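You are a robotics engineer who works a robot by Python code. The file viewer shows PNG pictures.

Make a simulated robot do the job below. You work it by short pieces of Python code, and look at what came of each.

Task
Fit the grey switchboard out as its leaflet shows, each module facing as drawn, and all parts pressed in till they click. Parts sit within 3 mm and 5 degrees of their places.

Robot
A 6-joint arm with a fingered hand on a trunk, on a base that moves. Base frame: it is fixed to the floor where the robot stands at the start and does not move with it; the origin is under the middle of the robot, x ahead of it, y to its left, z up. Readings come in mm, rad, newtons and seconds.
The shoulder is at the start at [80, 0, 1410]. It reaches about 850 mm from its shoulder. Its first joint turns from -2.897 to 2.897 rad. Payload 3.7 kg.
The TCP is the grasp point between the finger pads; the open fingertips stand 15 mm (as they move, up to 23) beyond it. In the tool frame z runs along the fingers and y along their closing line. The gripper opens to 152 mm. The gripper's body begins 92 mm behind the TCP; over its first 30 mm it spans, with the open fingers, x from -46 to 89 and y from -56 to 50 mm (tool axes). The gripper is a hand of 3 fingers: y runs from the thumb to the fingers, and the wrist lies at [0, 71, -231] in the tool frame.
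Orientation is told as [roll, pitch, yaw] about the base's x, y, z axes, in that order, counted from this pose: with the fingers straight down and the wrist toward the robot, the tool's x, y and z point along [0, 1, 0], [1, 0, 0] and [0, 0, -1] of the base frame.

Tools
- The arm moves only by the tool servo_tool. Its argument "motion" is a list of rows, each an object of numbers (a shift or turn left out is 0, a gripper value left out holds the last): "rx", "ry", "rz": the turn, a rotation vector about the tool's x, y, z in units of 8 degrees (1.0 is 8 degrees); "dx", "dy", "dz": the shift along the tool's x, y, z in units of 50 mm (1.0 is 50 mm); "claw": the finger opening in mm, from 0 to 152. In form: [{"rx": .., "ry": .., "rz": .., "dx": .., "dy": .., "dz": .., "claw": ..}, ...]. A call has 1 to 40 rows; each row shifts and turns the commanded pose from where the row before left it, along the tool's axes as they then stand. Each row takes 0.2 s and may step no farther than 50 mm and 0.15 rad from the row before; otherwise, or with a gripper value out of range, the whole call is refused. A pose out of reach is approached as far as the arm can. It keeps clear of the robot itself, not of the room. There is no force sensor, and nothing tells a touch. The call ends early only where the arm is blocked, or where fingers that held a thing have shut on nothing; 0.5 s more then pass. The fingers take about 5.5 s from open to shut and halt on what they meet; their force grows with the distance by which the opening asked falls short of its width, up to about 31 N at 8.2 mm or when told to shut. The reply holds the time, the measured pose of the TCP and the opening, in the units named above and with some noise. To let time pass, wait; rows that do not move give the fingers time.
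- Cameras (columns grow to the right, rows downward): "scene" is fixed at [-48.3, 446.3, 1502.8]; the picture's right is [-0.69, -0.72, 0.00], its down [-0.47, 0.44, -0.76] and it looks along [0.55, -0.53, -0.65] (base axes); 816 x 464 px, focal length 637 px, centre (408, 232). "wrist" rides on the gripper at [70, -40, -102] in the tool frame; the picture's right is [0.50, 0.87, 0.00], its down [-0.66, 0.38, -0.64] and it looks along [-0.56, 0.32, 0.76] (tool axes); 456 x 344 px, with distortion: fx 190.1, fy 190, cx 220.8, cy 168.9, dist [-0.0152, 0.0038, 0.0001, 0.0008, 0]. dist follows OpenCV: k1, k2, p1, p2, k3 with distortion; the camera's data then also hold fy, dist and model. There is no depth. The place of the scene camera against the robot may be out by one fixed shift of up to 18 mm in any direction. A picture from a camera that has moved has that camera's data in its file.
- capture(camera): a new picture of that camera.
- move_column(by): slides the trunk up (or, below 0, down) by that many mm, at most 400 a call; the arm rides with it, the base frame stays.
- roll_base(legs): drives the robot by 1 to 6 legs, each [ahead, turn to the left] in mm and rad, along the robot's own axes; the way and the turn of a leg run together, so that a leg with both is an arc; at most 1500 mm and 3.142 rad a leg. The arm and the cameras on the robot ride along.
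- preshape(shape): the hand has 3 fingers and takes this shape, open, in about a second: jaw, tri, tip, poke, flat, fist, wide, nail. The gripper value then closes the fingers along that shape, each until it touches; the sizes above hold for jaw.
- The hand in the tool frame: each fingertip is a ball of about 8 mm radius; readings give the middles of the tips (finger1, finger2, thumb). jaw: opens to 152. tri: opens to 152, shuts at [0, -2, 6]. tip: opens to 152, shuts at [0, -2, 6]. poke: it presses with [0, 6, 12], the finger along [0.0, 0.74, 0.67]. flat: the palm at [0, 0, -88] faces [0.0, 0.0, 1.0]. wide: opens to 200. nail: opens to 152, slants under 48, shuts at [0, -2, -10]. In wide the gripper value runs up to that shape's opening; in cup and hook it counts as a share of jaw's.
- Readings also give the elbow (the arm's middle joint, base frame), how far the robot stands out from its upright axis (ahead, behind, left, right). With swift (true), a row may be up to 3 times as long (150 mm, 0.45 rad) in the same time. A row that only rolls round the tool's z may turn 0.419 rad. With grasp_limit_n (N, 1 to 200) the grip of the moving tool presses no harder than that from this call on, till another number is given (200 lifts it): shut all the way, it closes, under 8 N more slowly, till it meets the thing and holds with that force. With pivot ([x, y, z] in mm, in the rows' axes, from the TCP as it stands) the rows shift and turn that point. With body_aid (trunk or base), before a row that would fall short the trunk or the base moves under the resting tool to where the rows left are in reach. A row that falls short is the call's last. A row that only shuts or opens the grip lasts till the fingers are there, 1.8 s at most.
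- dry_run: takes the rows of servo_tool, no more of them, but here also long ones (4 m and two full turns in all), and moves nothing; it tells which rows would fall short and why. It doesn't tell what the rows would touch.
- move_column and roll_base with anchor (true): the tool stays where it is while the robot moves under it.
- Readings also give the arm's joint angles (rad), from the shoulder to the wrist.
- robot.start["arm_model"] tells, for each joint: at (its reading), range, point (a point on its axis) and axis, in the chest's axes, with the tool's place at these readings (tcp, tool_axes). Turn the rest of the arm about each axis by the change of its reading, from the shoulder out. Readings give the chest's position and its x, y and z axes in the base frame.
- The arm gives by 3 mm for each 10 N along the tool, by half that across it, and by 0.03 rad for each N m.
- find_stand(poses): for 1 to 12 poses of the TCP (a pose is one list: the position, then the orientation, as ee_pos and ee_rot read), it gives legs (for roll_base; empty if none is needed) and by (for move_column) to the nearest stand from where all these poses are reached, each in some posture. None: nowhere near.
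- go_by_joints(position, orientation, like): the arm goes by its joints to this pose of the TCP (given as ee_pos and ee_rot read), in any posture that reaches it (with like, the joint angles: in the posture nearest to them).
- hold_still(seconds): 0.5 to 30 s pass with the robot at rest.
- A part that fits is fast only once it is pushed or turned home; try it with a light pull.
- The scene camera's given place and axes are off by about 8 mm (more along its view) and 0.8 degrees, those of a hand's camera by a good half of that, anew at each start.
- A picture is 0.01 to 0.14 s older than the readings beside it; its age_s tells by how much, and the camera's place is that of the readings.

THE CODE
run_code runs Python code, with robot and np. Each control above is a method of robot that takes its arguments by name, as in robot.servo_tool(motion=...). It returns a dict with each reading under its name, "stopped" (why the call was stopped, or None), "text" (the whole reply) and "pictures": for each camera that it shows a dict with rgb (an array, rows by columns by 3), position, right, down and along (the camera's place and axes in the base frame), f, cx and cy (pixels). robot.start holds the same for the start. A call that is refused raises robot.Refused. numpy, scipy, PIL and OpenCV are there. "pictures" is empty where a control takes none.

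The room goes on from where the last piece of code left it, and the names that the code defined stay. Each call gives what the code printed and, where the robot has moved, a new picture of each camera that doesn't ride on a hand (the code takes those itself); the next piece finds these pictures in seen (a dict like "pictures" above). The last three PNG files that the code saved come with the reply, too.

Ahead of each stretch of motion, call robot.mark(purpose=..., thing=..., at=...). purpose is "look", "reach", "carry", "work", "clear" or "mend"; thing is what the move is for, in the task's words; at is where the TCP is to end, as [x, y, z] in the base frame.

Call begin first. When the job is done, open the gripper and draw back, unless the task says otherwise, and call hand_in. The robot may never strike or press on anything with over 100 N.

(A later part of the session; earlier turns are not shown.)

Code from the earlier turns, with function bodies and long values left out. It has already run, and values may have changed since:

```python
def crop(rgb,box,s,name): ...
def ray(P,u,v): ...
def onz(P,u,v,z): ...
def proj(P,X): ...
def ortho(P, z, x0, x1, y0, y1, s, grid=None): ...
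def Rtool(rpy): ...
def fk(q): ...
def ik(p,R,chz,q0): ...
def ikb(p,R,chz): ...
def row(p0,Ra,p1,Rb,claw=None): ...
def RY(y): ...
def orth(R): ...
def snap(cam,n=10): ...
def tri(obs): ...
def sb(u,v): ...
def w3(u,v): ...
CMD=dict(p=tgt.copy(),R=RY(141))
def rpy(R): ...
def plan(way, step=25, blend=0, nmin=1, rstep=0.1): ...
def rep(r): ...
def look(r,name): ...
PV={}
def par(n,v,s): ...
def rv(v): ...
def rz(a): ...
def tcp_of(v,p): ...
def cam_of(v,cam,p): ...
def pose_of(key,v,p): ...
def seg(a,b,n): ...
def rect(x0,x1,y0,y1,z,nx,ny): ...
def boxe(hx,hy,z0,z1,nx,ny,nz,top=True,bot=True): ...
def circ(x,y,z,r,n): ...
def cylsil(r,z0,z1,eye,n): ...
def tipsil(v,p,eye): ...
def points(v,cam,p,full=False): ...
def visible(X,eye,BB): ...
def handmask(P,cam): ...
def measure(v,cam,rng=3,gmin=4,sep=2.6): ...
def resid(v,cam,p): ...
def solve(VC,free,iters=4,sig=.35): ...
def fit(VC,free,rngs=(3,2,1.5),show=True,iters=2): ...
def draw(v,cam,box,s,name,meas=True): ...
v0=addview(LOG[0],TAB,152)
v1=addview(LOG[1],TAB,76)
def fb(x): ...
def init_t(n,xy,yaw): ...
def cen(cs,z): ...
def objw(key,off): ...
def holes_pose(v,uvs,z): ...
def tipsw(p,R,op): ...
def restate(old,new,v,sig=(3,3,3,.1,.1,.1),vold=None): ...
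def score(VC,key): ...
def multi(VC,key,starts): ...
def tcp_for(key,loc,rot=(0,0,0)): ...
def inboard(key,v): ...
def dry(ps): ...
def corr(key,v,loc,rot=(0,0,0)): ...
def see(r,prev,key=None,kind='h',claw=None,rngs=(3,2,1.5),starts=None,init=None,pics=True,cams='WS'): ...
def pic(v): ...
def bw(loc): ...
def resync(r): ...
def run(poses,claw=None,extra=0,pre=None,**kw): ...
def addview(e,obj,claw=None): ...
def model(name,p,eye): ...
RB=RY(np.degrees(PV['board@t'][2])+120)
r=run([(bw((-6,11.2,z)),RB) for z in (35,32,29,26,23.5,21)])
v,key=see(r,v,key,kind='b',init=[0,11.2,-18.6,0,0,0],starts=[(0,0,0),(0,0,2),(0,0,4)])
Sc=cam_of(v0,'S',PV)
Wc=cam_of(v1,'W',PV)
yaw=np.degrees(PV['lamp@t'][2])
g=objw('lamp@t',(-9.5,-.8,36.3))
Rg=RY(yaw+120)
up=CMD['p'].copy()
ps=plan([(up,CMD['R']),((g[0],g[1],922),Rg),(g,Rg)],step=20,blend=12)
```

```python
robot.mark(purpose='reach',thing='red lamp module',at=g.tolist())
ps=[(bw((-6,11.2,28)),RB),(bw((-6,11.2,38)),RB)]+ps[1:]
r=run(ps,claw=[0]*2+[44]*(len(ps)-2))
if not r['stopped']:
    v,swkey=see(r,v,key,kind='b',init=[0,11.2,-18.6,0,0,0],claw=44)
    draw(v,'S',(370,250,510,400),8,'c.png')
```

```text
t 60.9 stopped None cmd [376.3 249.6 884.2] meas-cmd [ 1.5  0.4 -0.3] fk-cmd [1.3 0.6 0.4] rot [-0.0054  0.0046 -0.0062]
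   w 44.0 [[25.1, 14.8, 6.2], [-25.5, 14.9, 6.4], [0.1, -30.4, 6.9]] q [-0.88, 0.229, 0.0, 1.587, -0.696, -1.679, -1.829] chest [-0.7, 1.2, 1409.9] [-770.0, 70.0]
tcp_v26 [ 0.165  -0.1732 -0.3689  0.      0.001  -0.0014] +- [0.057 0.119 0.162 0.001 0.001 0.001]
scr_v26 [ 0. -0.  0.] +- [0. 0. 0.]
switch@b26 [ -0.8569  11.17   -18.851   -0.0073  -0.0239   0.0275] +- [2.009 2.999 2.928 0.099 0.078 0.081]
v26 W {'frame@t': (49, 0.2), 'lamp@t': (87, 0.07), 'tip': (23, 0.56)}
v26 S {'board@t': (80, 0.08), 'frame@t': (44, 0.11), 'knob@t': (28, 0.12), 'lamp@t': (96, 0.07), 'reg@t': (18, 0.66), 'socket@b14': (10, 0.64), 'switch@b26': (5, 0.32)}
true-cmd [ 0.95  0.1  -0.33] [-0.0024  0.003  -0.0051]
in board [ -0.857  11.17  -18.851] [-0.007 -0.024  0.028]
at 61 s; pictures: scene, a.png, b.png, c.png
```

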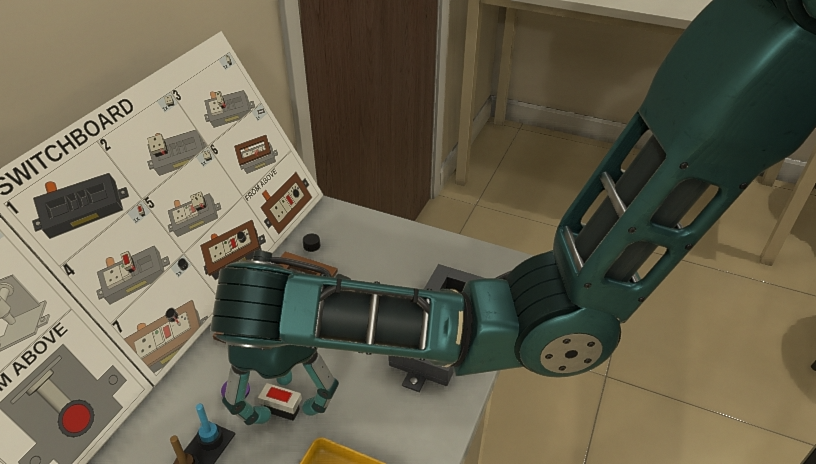

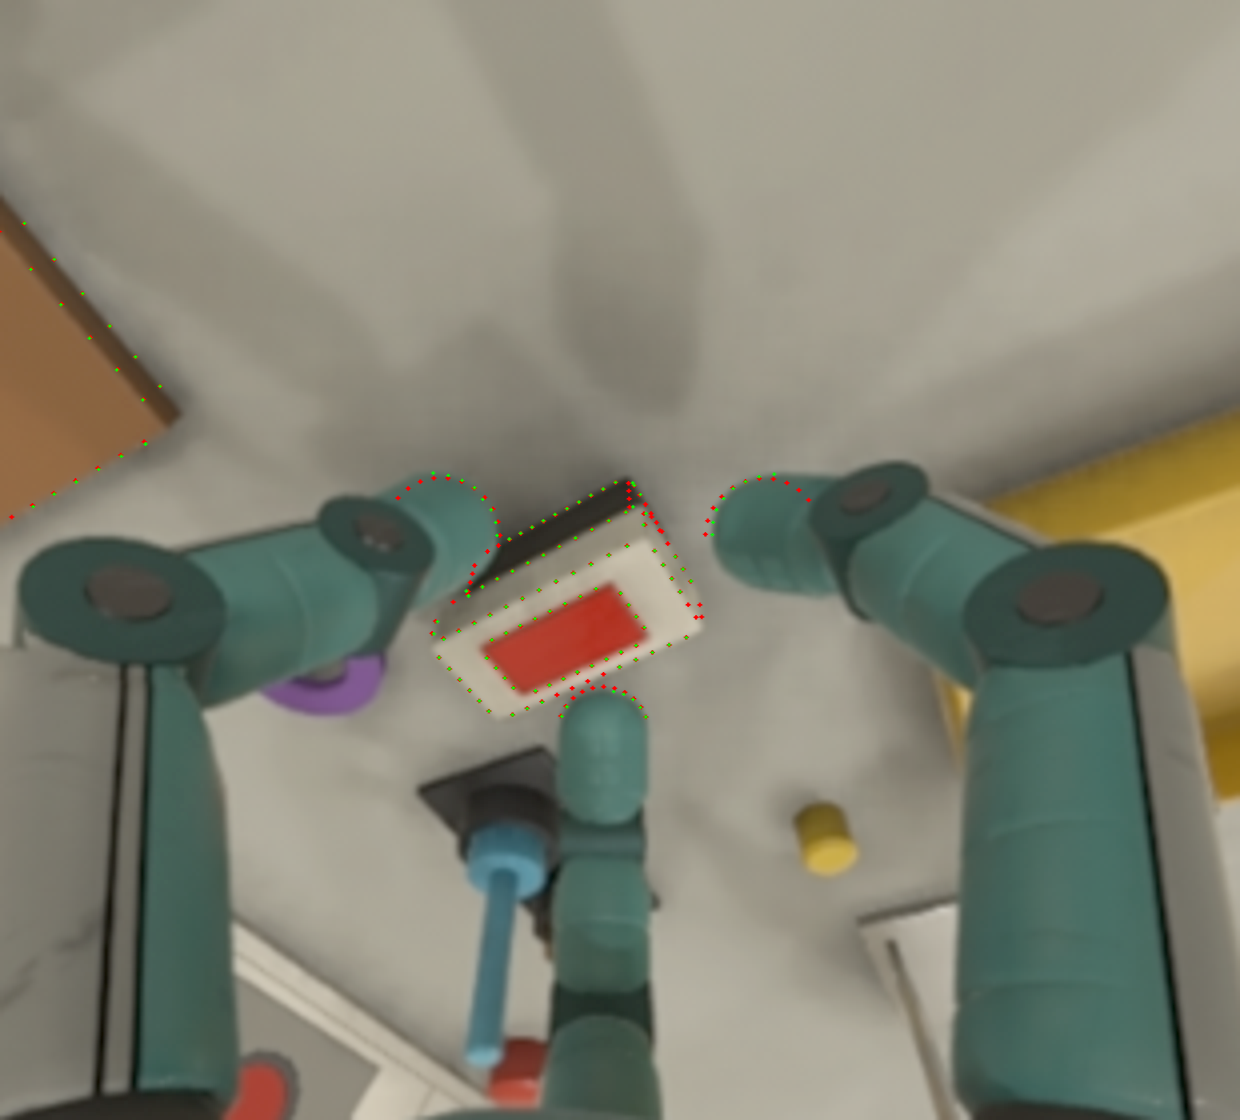

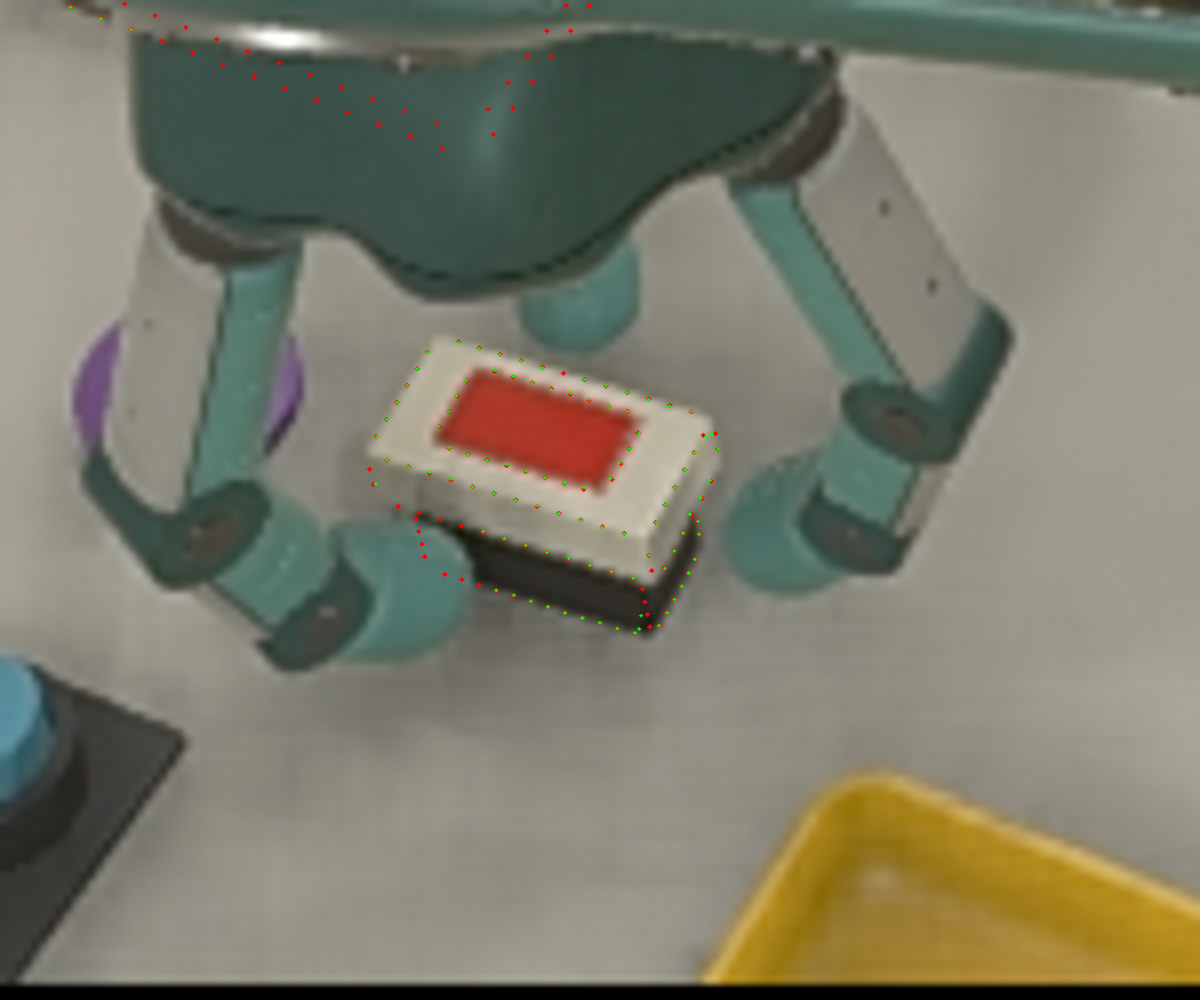

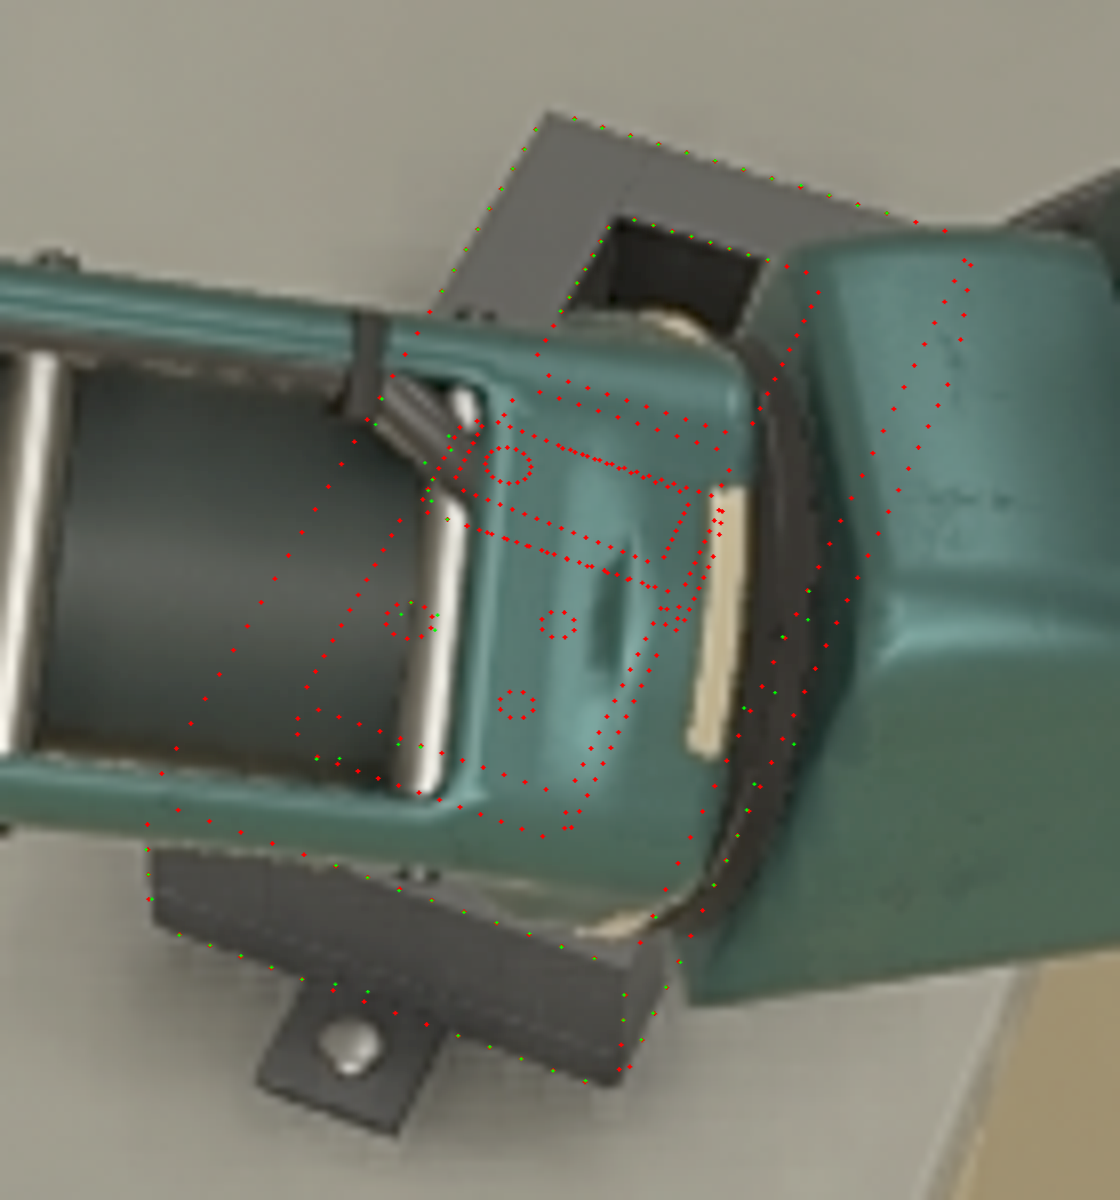

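```python
PV[swkey]=np.array([0,11.2,-18.6,0,0,0.])
r=run([(g+[-.5,0,1.8],Rg)],claw=0,extra=3,grasp_limit_n=8)
v,key=see(r,v,'lamp@t',starts=[(0,0,0),(2,0,1),(0,0,2),(-2,0,1),(1,1.5,0)])
```

```text
t 62.2 stopped None cmd [375.8 249.6 886. ] meas-cmd [ 0.8  0.8 -0.3] fk-cmd [ 1.6  1.  -0.1] rot [-0.0037  0.0035 -0.0042]
   w 24.9 [[18.3, 11.4, 6.8], [-18.1, 11.0, 6.2], [0.1, -18.7, 6.4]] q [-0.881, 0.229, 0.0, 1.592, -0.696, -1.682, -1.831] chest [-0.9, 1.0, 1409.9] [-770.0, 70.0]
score 94.80298101818794
tcp_v27 [ 0.5131 -0.3286 -0.2973 -0.0002 -0.0001 -0.0012] +- [0.165 0.159 0.296 0.001 0.001 0.001]
scr_v27 [-0.0001  0.0001  0.    ] +- [0. 0. 0.]
lamp@h27 [  8.5213   1.5026 -37.6242  -0.0333   0.0016  -0.0018] +- [0.168 0.145 0.187 0.004 0.005 0.005]
v27 W {'frame@t': (49, 0.16), 'lamp@h27': (52, 0.09)}
v27 S {'board@t': (81, 0.08), 'frame@t': (42, 0.11), 'knob@t': (28, 0.11), 'lamp@h27': (59, 0.08), 'reg@t': (17, 0.83), 'socket@b14': (5, 0.94), 'switch@b26': (10, 0.96)}
true-cmd [ 1.22  0.18 -0.4 ] [-0.0017  0.0014 -0.004 ]
in board [127.309 197.141 -31.24 ] [-0.034  0.002  0.082]
at 62 s; pictures: scene, a.png, b.png
```

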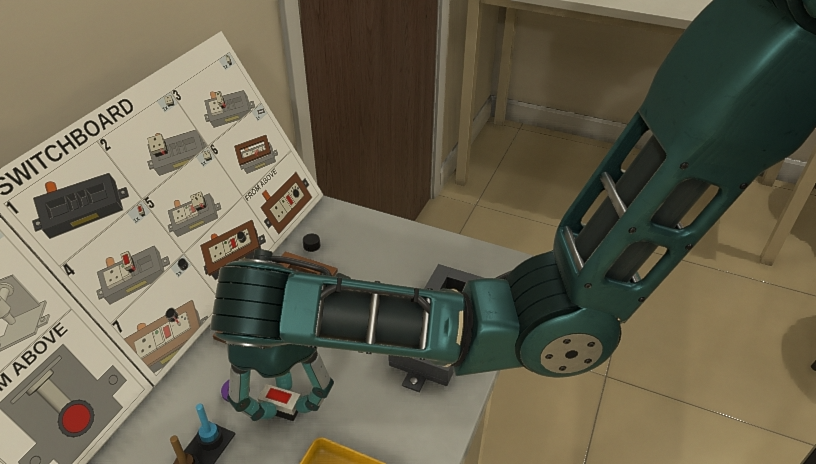

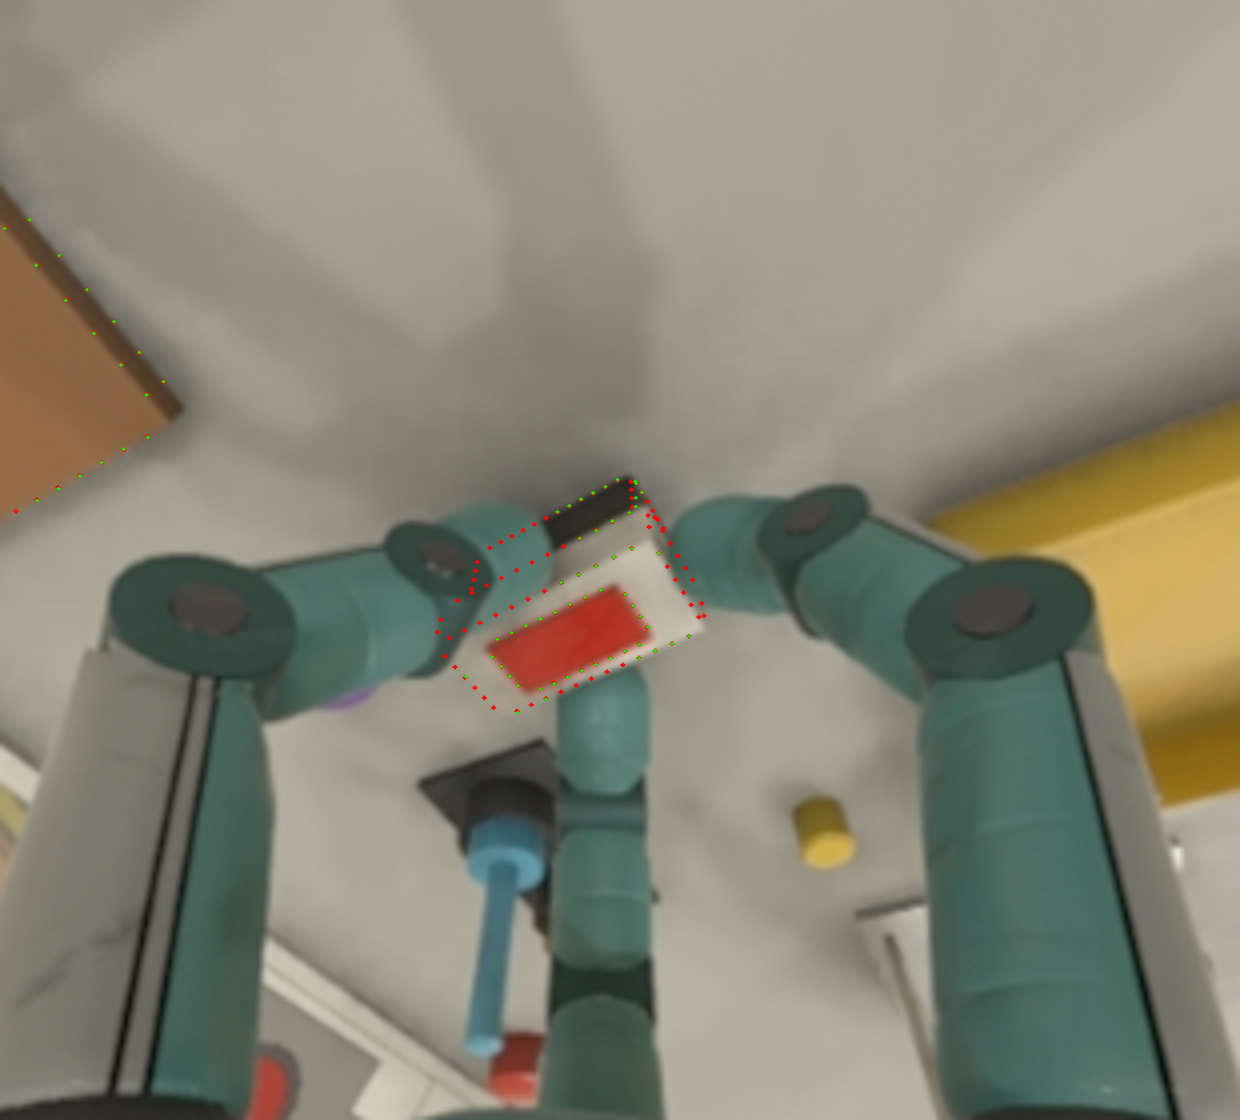

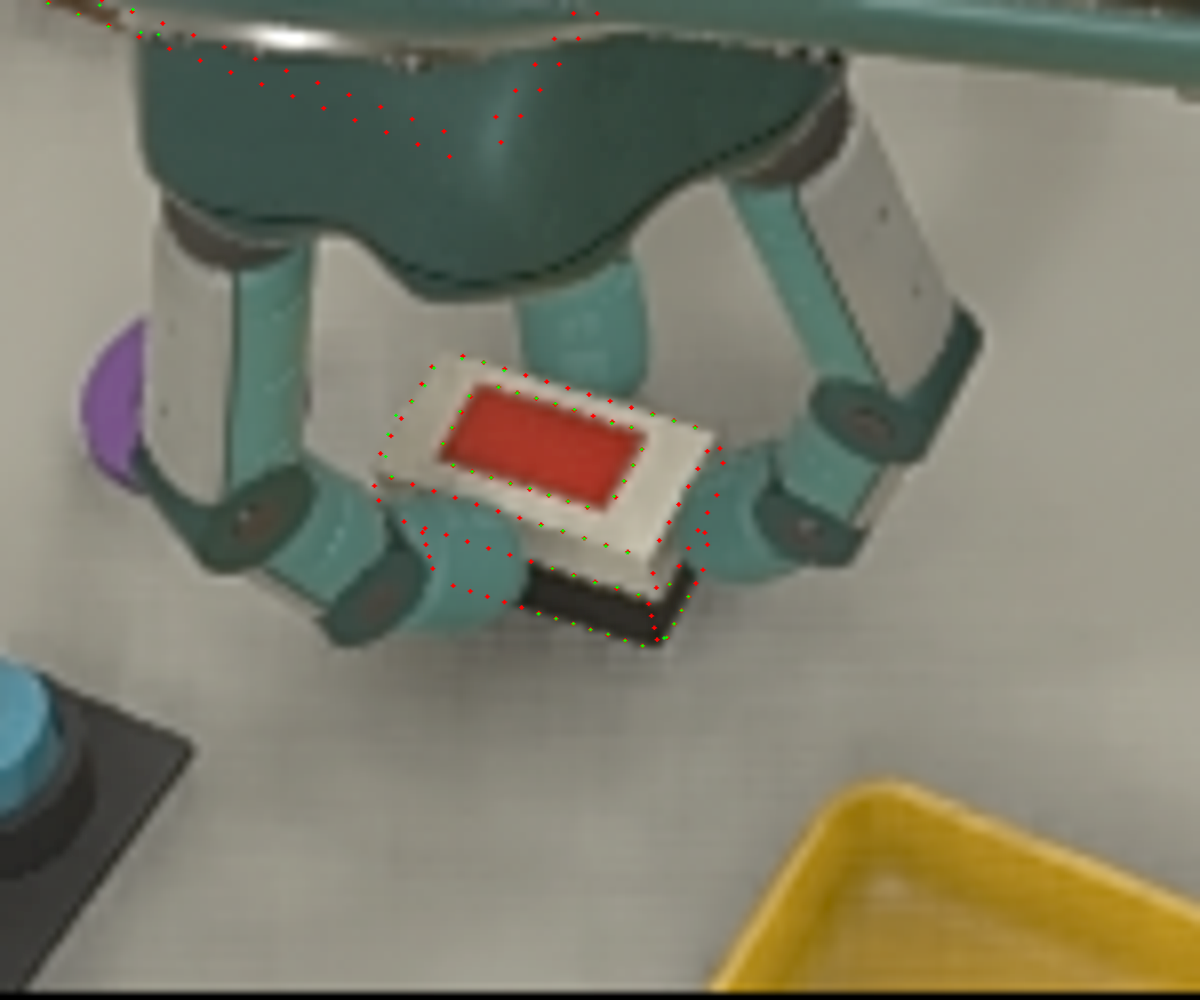

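```python
p1,R1=tcp_for(key,(0,-12.2,6))
robot.mark(purpose='carry',thing='red lamp module',at=(p1-[0,0,10]).tolist())
r=run([(CMD['p']+[0,0,z],CMD['R']) for z in (3,9,17,24)])
v,key=see(r,v,key,starts=[(0,0,0),(2,0,1),(0,0,2)],pics=False)
pos,rot=inboard(key,v)
if pos[2]>-10 and np.abs(PV[key][3:]).max()<.12 and not r['stopped']:
    p1,R1=tcp_for(key,(0,-12.2,6)); up=CMD['p'].copy(); up[2]=p1[2]+21
    ps=plan([(up+[-4,-30,0],CMD['R']),(p1+[0,0,21],R1),(p1,R1)],step=18,blend=8); print([p.round() for p,_ in ps])
    if dry(ps):
        r=run(ps)
        v,key=see(r,v,key,starts=[(0,0,0),(1.5,0,1)])
```

```text
t 63.4 stopped None cmd [375.8 249.6 910. ] meas-cmd [ 1.1 -0.6 -0.7] fk-cmd [ 0.3  0.4 -0.6] rot [-0.0037  0.0035 -0.0042]
   w 25.5 [[17.4, 9.8, 5.1], [-18.0, 10.1, 6.6], [0.1, -18.7, 6.4]] q [-0.883, 0.236, 0.0, 1.672, -0.705, -1.749, -1.887] chest [-0.8, 1.2, 1409.9] [-770.0, 70.0]
score 93.22617723115832
tcp_v28 [-0.3156 -0.4794 -0.8581 -0.0004  0.0006 -0.0015] +- [0.15  0.166 0.295 0.001 0.001 0.001]
scr_v28 [-0.0001  0.     -0.0001] +- [0. 0. 0.]
lamp@h28 [  8.6824   1.7163 -36.5649  -0.0224   0.0131  -0.0037] +- [0.157 0.15  0.197 0.004 0.005 0.005]
v28 W {'frame@t': (67, 0.11), 'lamp@h28': (57, 0.09)}
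v28 S {'board@t': (67, 0.09), 'frame@t': (23, 0.24), 'knob@t': (28, 0.13), 'lamp@h28': (57, 0.07), 'reg@t': (8, 0.79), 'socket@b14': (12, 0.68), 'switch@b26': (12, 0.53)}
true-cmd [ 0.07 -0.51 -1.21] [-0.0021  0.0019 -0.0041]
in board [126.107 197.176  -6.997] [-0.024  0.015  0.08 ]
[array([375., 244., 916.]), array([373., 232., 929.]), array([372., 219., 941.]), array([369., 203., 943.]), array([367., 185., 943.]), array([364., 168., 943.]), array([362., 151., 943.]), array([360., 133., 943.]), array([357., 116., 943.]), array([355.,  99., 943.]), array([352.,  81., 943.]), array([350.,  64., 943.]), array([347.,  47., 943.]), array([345.,  29., 943.]), array([342.,  12., 942.]), array([342.,   7., 930.]), array([342.,   7., 922.])]
every row is in reach
t 67.3 stopped None cmd [341.6   6.5 921.6] meas-cmd [ 0.   0.2 -1.1] fk-cmd [ 0.4  0.5 -1.3] rot [-0.0036  0.0029  0.0009]
   w 25.6 [[17.4, 9.8, 5.1], [-17.7, 9.9, 4.8], [0.1, -18.7, 6.4]] q [-0.209, -0.222, 0.0, 2.243, -0.483, -1.522, -2.388] chest [-0.7, 1.0, 1409.9] [-770.0, 70.0]
score 62.58197058285859
tcp_v29 [ 0.0211 -0.0928 -0.77   -0.0013  0.0021  0.001 ] +- [0.059 0.053 0.114 0.001 0.001 0.   ]
scr_v29 [-0.0002  0.0001  0.0001] +- [0. 0. 0.]
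lamp@h29 [  8.844    1.8991 -36.1061  -0.0123   0.0033  -0.0055] +- [0.197 0.253 0.141 0.007 0.007 0.006]
v29 W {'board@t': (78, 0.08), 'frame@t': (47, 0.09), 'knob@t': (21, 0.15), 'lamp@h29': (54, 0.13), 'reg@t': (87, 0.12), 'socket@b14': (18, 0.19), 'switch@b26': (2, 0.6)}
v29 S {'board@t': (110, 0.1), 'frame@t': (228, 0.06), 'knob@t': (28, 0.09), 'lamp@h29': (25, 0.11), 'reg@t': (109, 0.05), 'socket@b14': (93, 0.1), 'switch@b26': (69, 0.25)}
true-cmd [ 0.14  0.1  -1.44] [-0.0029  0.004   0.0015]
in board [  0.148 -12.018   4.982] [ 0.009 -0.005 -0.   ]
at 67 s; pictures: scene, a.png, b.png
```

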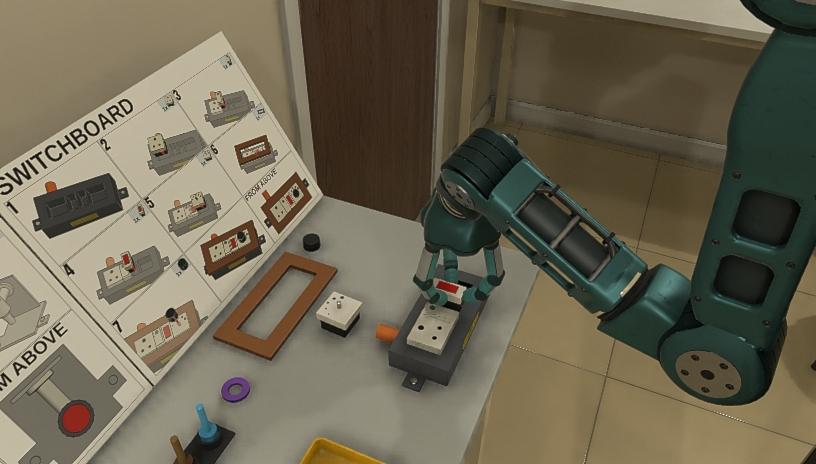

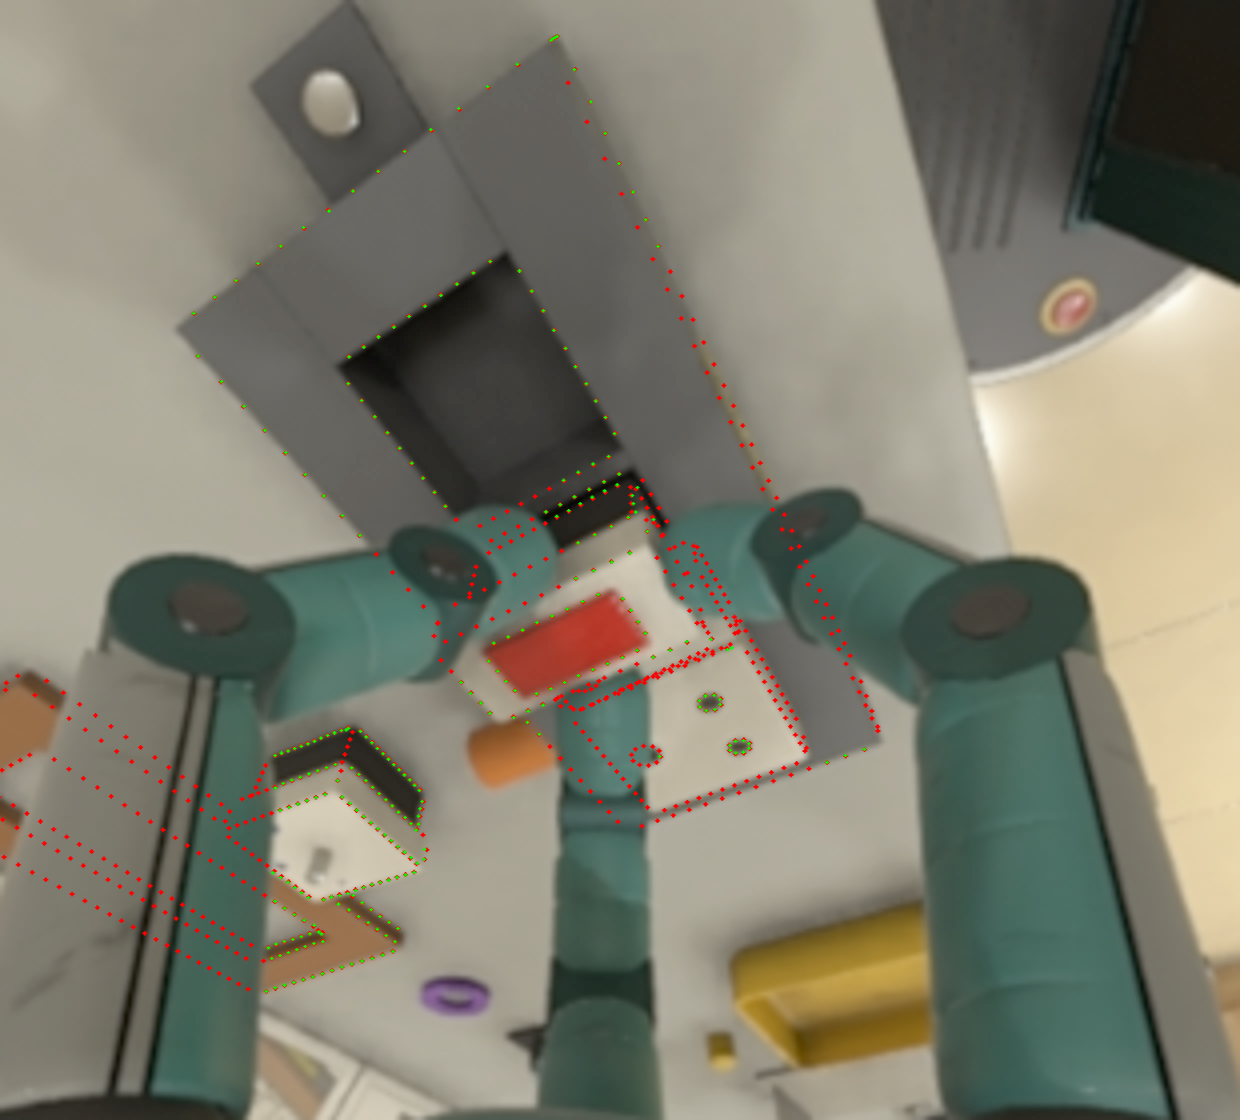

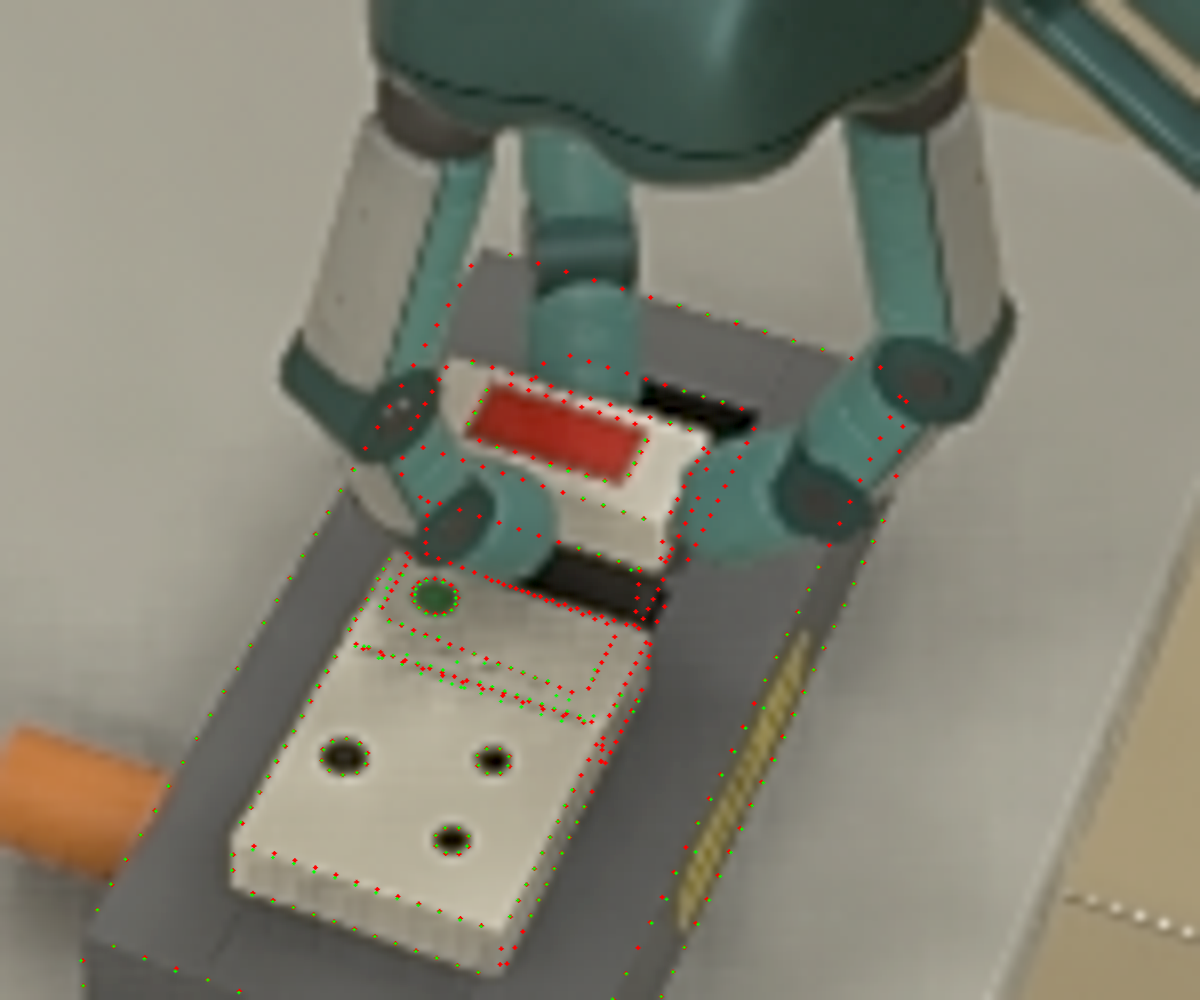

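```python
r=run([corr(key,v,(0,-11.35,z)) for z in (3,1.3)])
v,key=see(r,v,key,pics=False)
pos,rot=inboard(key,v)
if np.abs(pos[:2]-[0,-11.35]).max()<1.2:
    r=run([corr(key,v,(0,-11.35,z)) for z in (.6,-.6,-1.8,-2.9)])
    v,key=see(r,v,key); print(tcp_of(v,PV)[0]-bw((0,-11.3,0)))
```

```text
t 68.2 stopped None cmd [341.2   7.5 918. ] meas-cmd [ 1.  -1.1 -1. ] fk-cmd [ 0.9 -0.2 -0.5] rot [0.0067 0.0018 0.0006]
   w 26.0 [[17.4, 9.8, 5.1], [-17.7, 9.9, 4.8], [0.3, -19.0, 5.8]] q [-0.211, -0.225, 0.0, 2.234, -0.485, -1.511, -2.381] chest [-0.8, 1.0, 1409.9] [-770.0, 70.0]
tcp_v30 [-0.1815 -0.4589 -0.2166  0.0013  0.0013  0.0008] +- [0.058 0.053 0.11  0.001 0.001 0.   ]
scr_v30 [-0.0001  0.0001  0.0001] +- [0. 0. 0.]
lamp@h30 [  8.8639   2.0389 -36.2383  -0.0098   0.0043  -0.0051] +- [0.196 0.318 0.138 0.009 0.007 0.005]
v30 W {'board@t': (75, 0.09), 'frame@t': (45, 0.07), 'knob@t': (19, 0.19), 'lamp@h30': (47, 0.09), 'reg@t': (85, 0.09), 'socket@b14': (19, 0.15), 'switch@b26': (3, 0.34)}
v30 S {'board@t': (107, 0.1), 'frame@t': (228, 0.06), 'knob@t': (28, 0.09), 'lamp@h30': (26, 0.1), 'reg@t': (109, 0.05), 'socket@b14': (93, 0.1), 'switch@b26': (64, 0.21)}
true-cmd [ 0.33 -0.78 -0.61] [0.0055 0.0022 0.0012]
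in board [  0.028 -11.836   2.061] [ 0.01  -0.004  0.   ]
t 69.5 stopped None cmd [341.    8.3 913.1] meas-cmd [-0.6 -1.1 -0.1] fk-cmd [-0.2 -0.3 -0.1] rot [ 0.0046  0.0037 -0.0002]
   w 25.7 [[18.2, 10.1, 5.7], [-18.7, 10.4, 6.3], [0.3, -19.0, 5.8]] q [-0.23, -0.229, 0.0, 2.218, -0.506, -1.504, -2.363] chest [-0.8, 1.1, 1409.9] [-770.0, 70.0]
tcp_v31 [ 0.3961 -0.0996  0.2607  0.0009  0.      0.0012] +- [0.055 0.051 0.104 0.001 0.001 0.   ]
scr_v31 [-0.0001  0.      0.0001] +- [0. 0. 0.]
lamp@h31 [  9.2049   1.4673 -36.3004  -0.0334  -0.0059  -0.0016] +- [0.193 0.311 0.141 0.009 0.007 0.006]
v31 W {'board@t': (80, 0.12), 'frame@t': (45, 0.09), 'knob@t': (22, 0.16), 'lamp@h31': (44, 0.11), 'reg@t': (82, 0.08), 'socket@b14': (19, 0.1), 'switch@b26': (4, 0.05)}
v31 S {'board@t': (105, 0.09), 'frame@t': (228, 0.06), 'knob@t': (28, 0.09), 'lamp@h31': (25, 0.09), 'reg@t': (109, 0.04), 'socket@b14': (93, 0.11), 'switch@b26': (55, 0.2)}
true-cmd [ 0.2  -0.45  0.22] [0.0036 0.0022 0.0012]
in board [  0.325 -11.63   -2.151] [-0.025 -0.01   0.003]
[-7.43619565 -5.50019303 34.10363283]
at 69 s; pictures: scene, a.png, b.png
```

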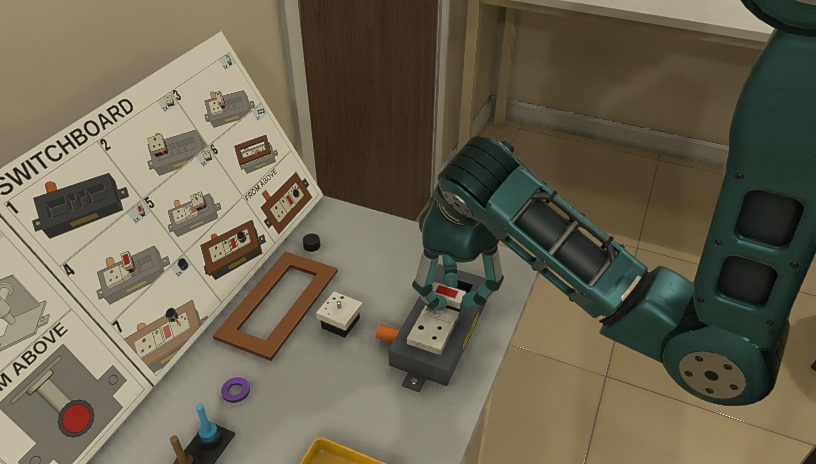

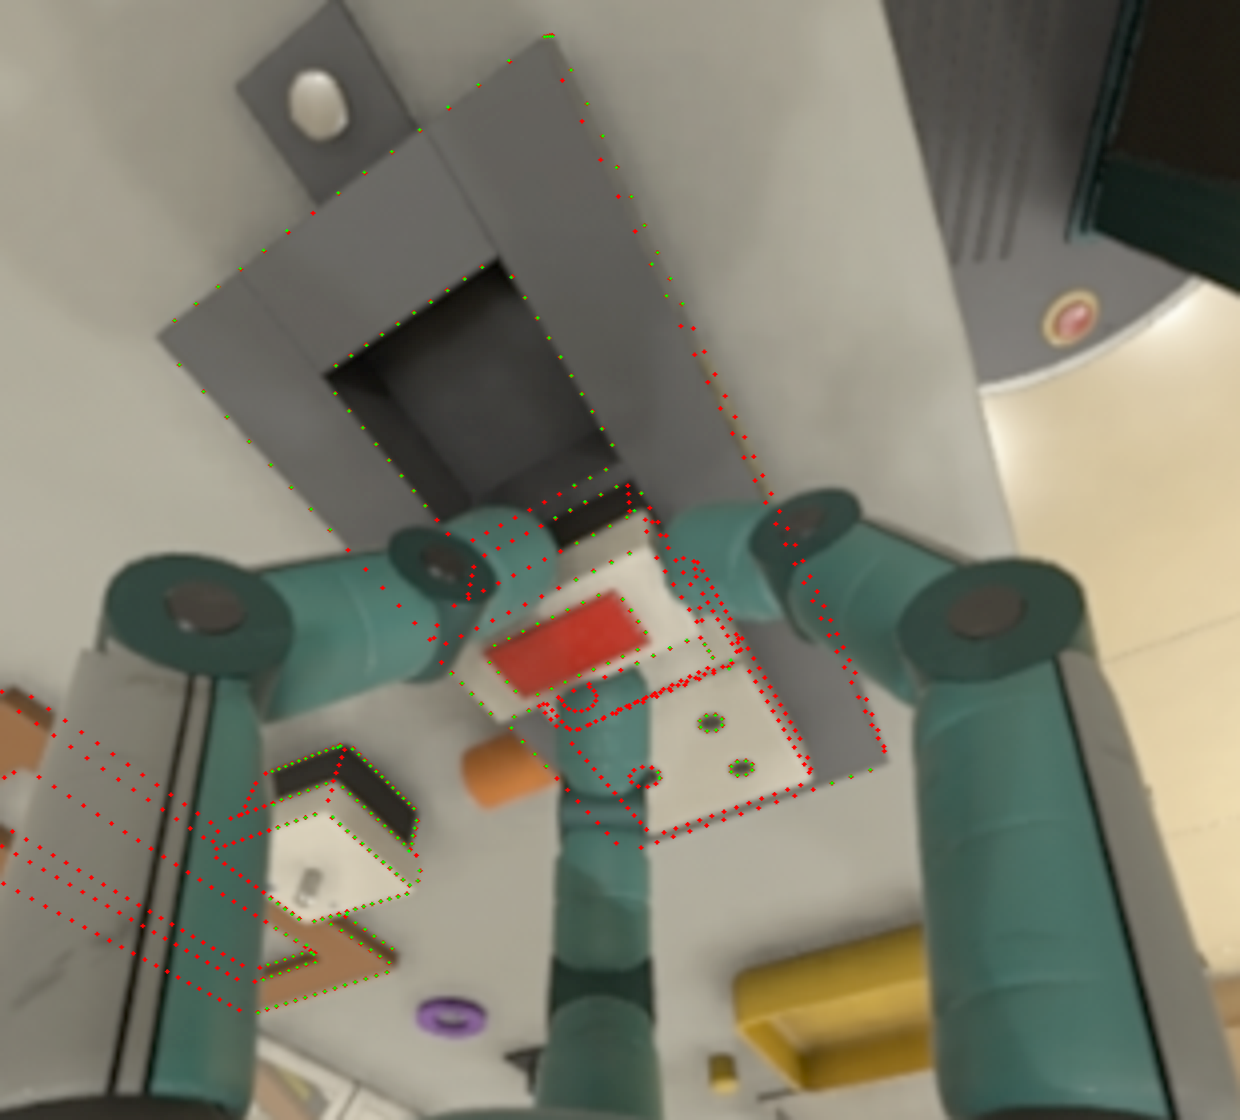

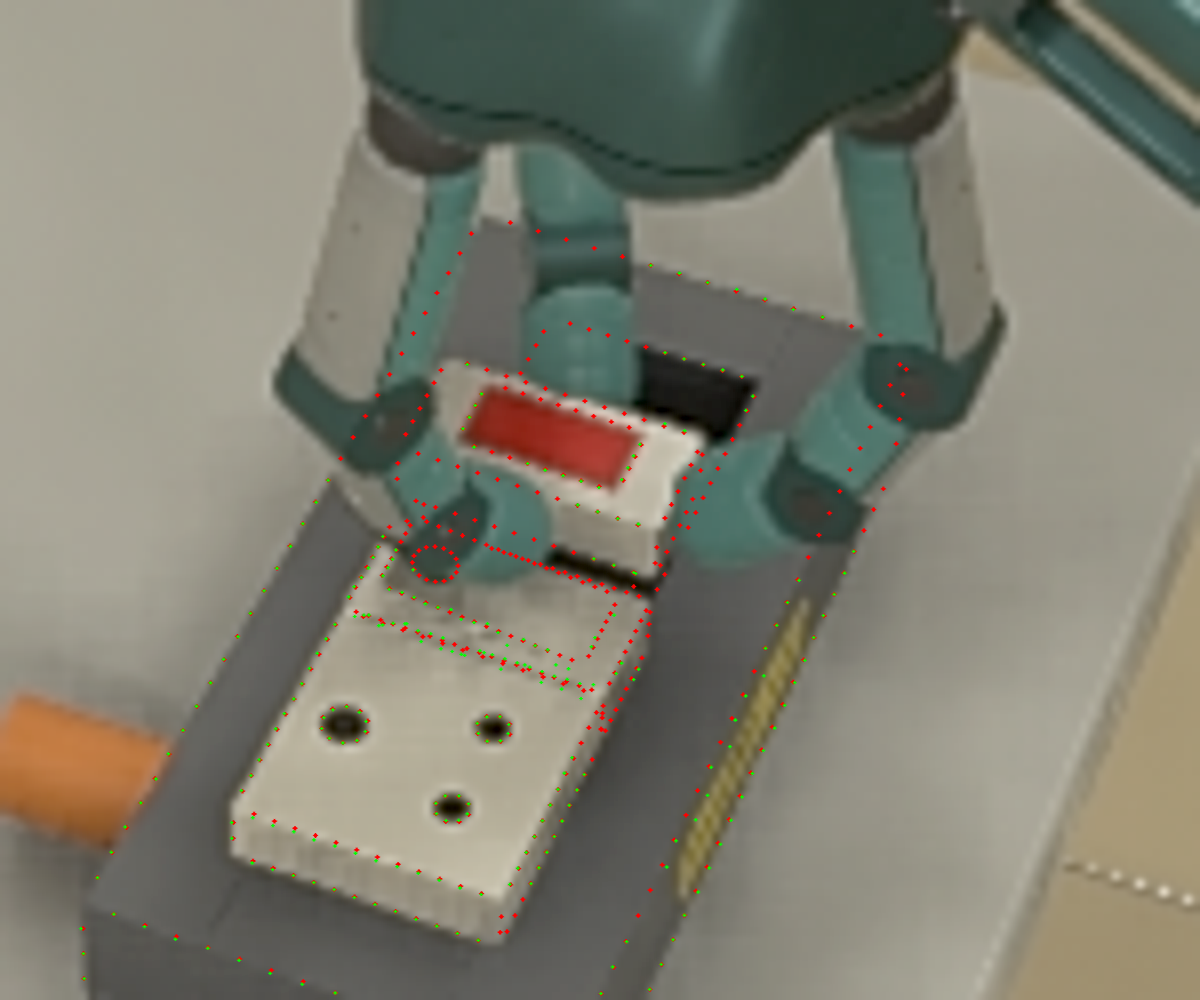

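```python
p=CMD['p'].copy()
r=run([(p+[0,0,-.7],CMD['R'])],claw=[0,40],extra=3)
v,key=see(r,v,key,kind='b',starts=[(0,0,0),(0,0,-2),(0,0,-4),(0,0,-7),(0,0,-9)])
```

```text
t 71.2 stopped None cmd [341.    8.3 912.4] meas-cmd [ 0.3 -0.7  0.6] fk-cmd [0.8 0.2 0.5] rot [ 0.0062  0.0025 -0.0002]
   w 42.0 [[23.8, 14.6, 5.8], [-25.5, 14.7, 5.5], [0.2, -28.2, 6.5]] q [-0.229, -0.229, 0.0, 2.217, -0.504, -1.499, -2.361] chest [-1.1, 0.7, 1409.9] [-770.0, 70.0]
score 94.17626402791859
tcp_v32 [-0.1095 -0.6082 -0.0061  0.0008  0.0006  0.0011] +- [0.049 0.051 0.103 0.001 0.001 0.   ]
scr_v32 [-0.0001  0.      0.0001] +- [0. 0. 0.]
lamp@b32 [ -0.014  -11.4663  -4.5552   0.0044   0.0058   0.0171] +- [0.214 0.257 0.109 0.007 0.006 0.005]
v32 W {'board@t': (81, 0.08), 'frame@t': (51, 0.07), 'knob@t': (22, 0.15), 'lamp@b32': (63, 0.08), 'reg@t': (104, 0.1), 'socket@b14': (18, 0.12), 'switch@b26': (14, 0.08)}
v32 S {'board@t': (105, 0.1), 'frame@t': (228, 0.06), 'knob@t': (28, 0.09), 'lamp@b32': (41, 0.06), 'reg@t': (109, 0.05), 'socket@b14': (93, 0.08), 'switch@b26': (40, 0.26)}
true-cmd [ 0.23 -0.72  0.29] [0.0047 0.0013 0.0012]
in board [ -0.014 -11.466  -4.555] [0.004 0.006 0.017]
at 71 s; pictures: scene, a.png, b.png
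```

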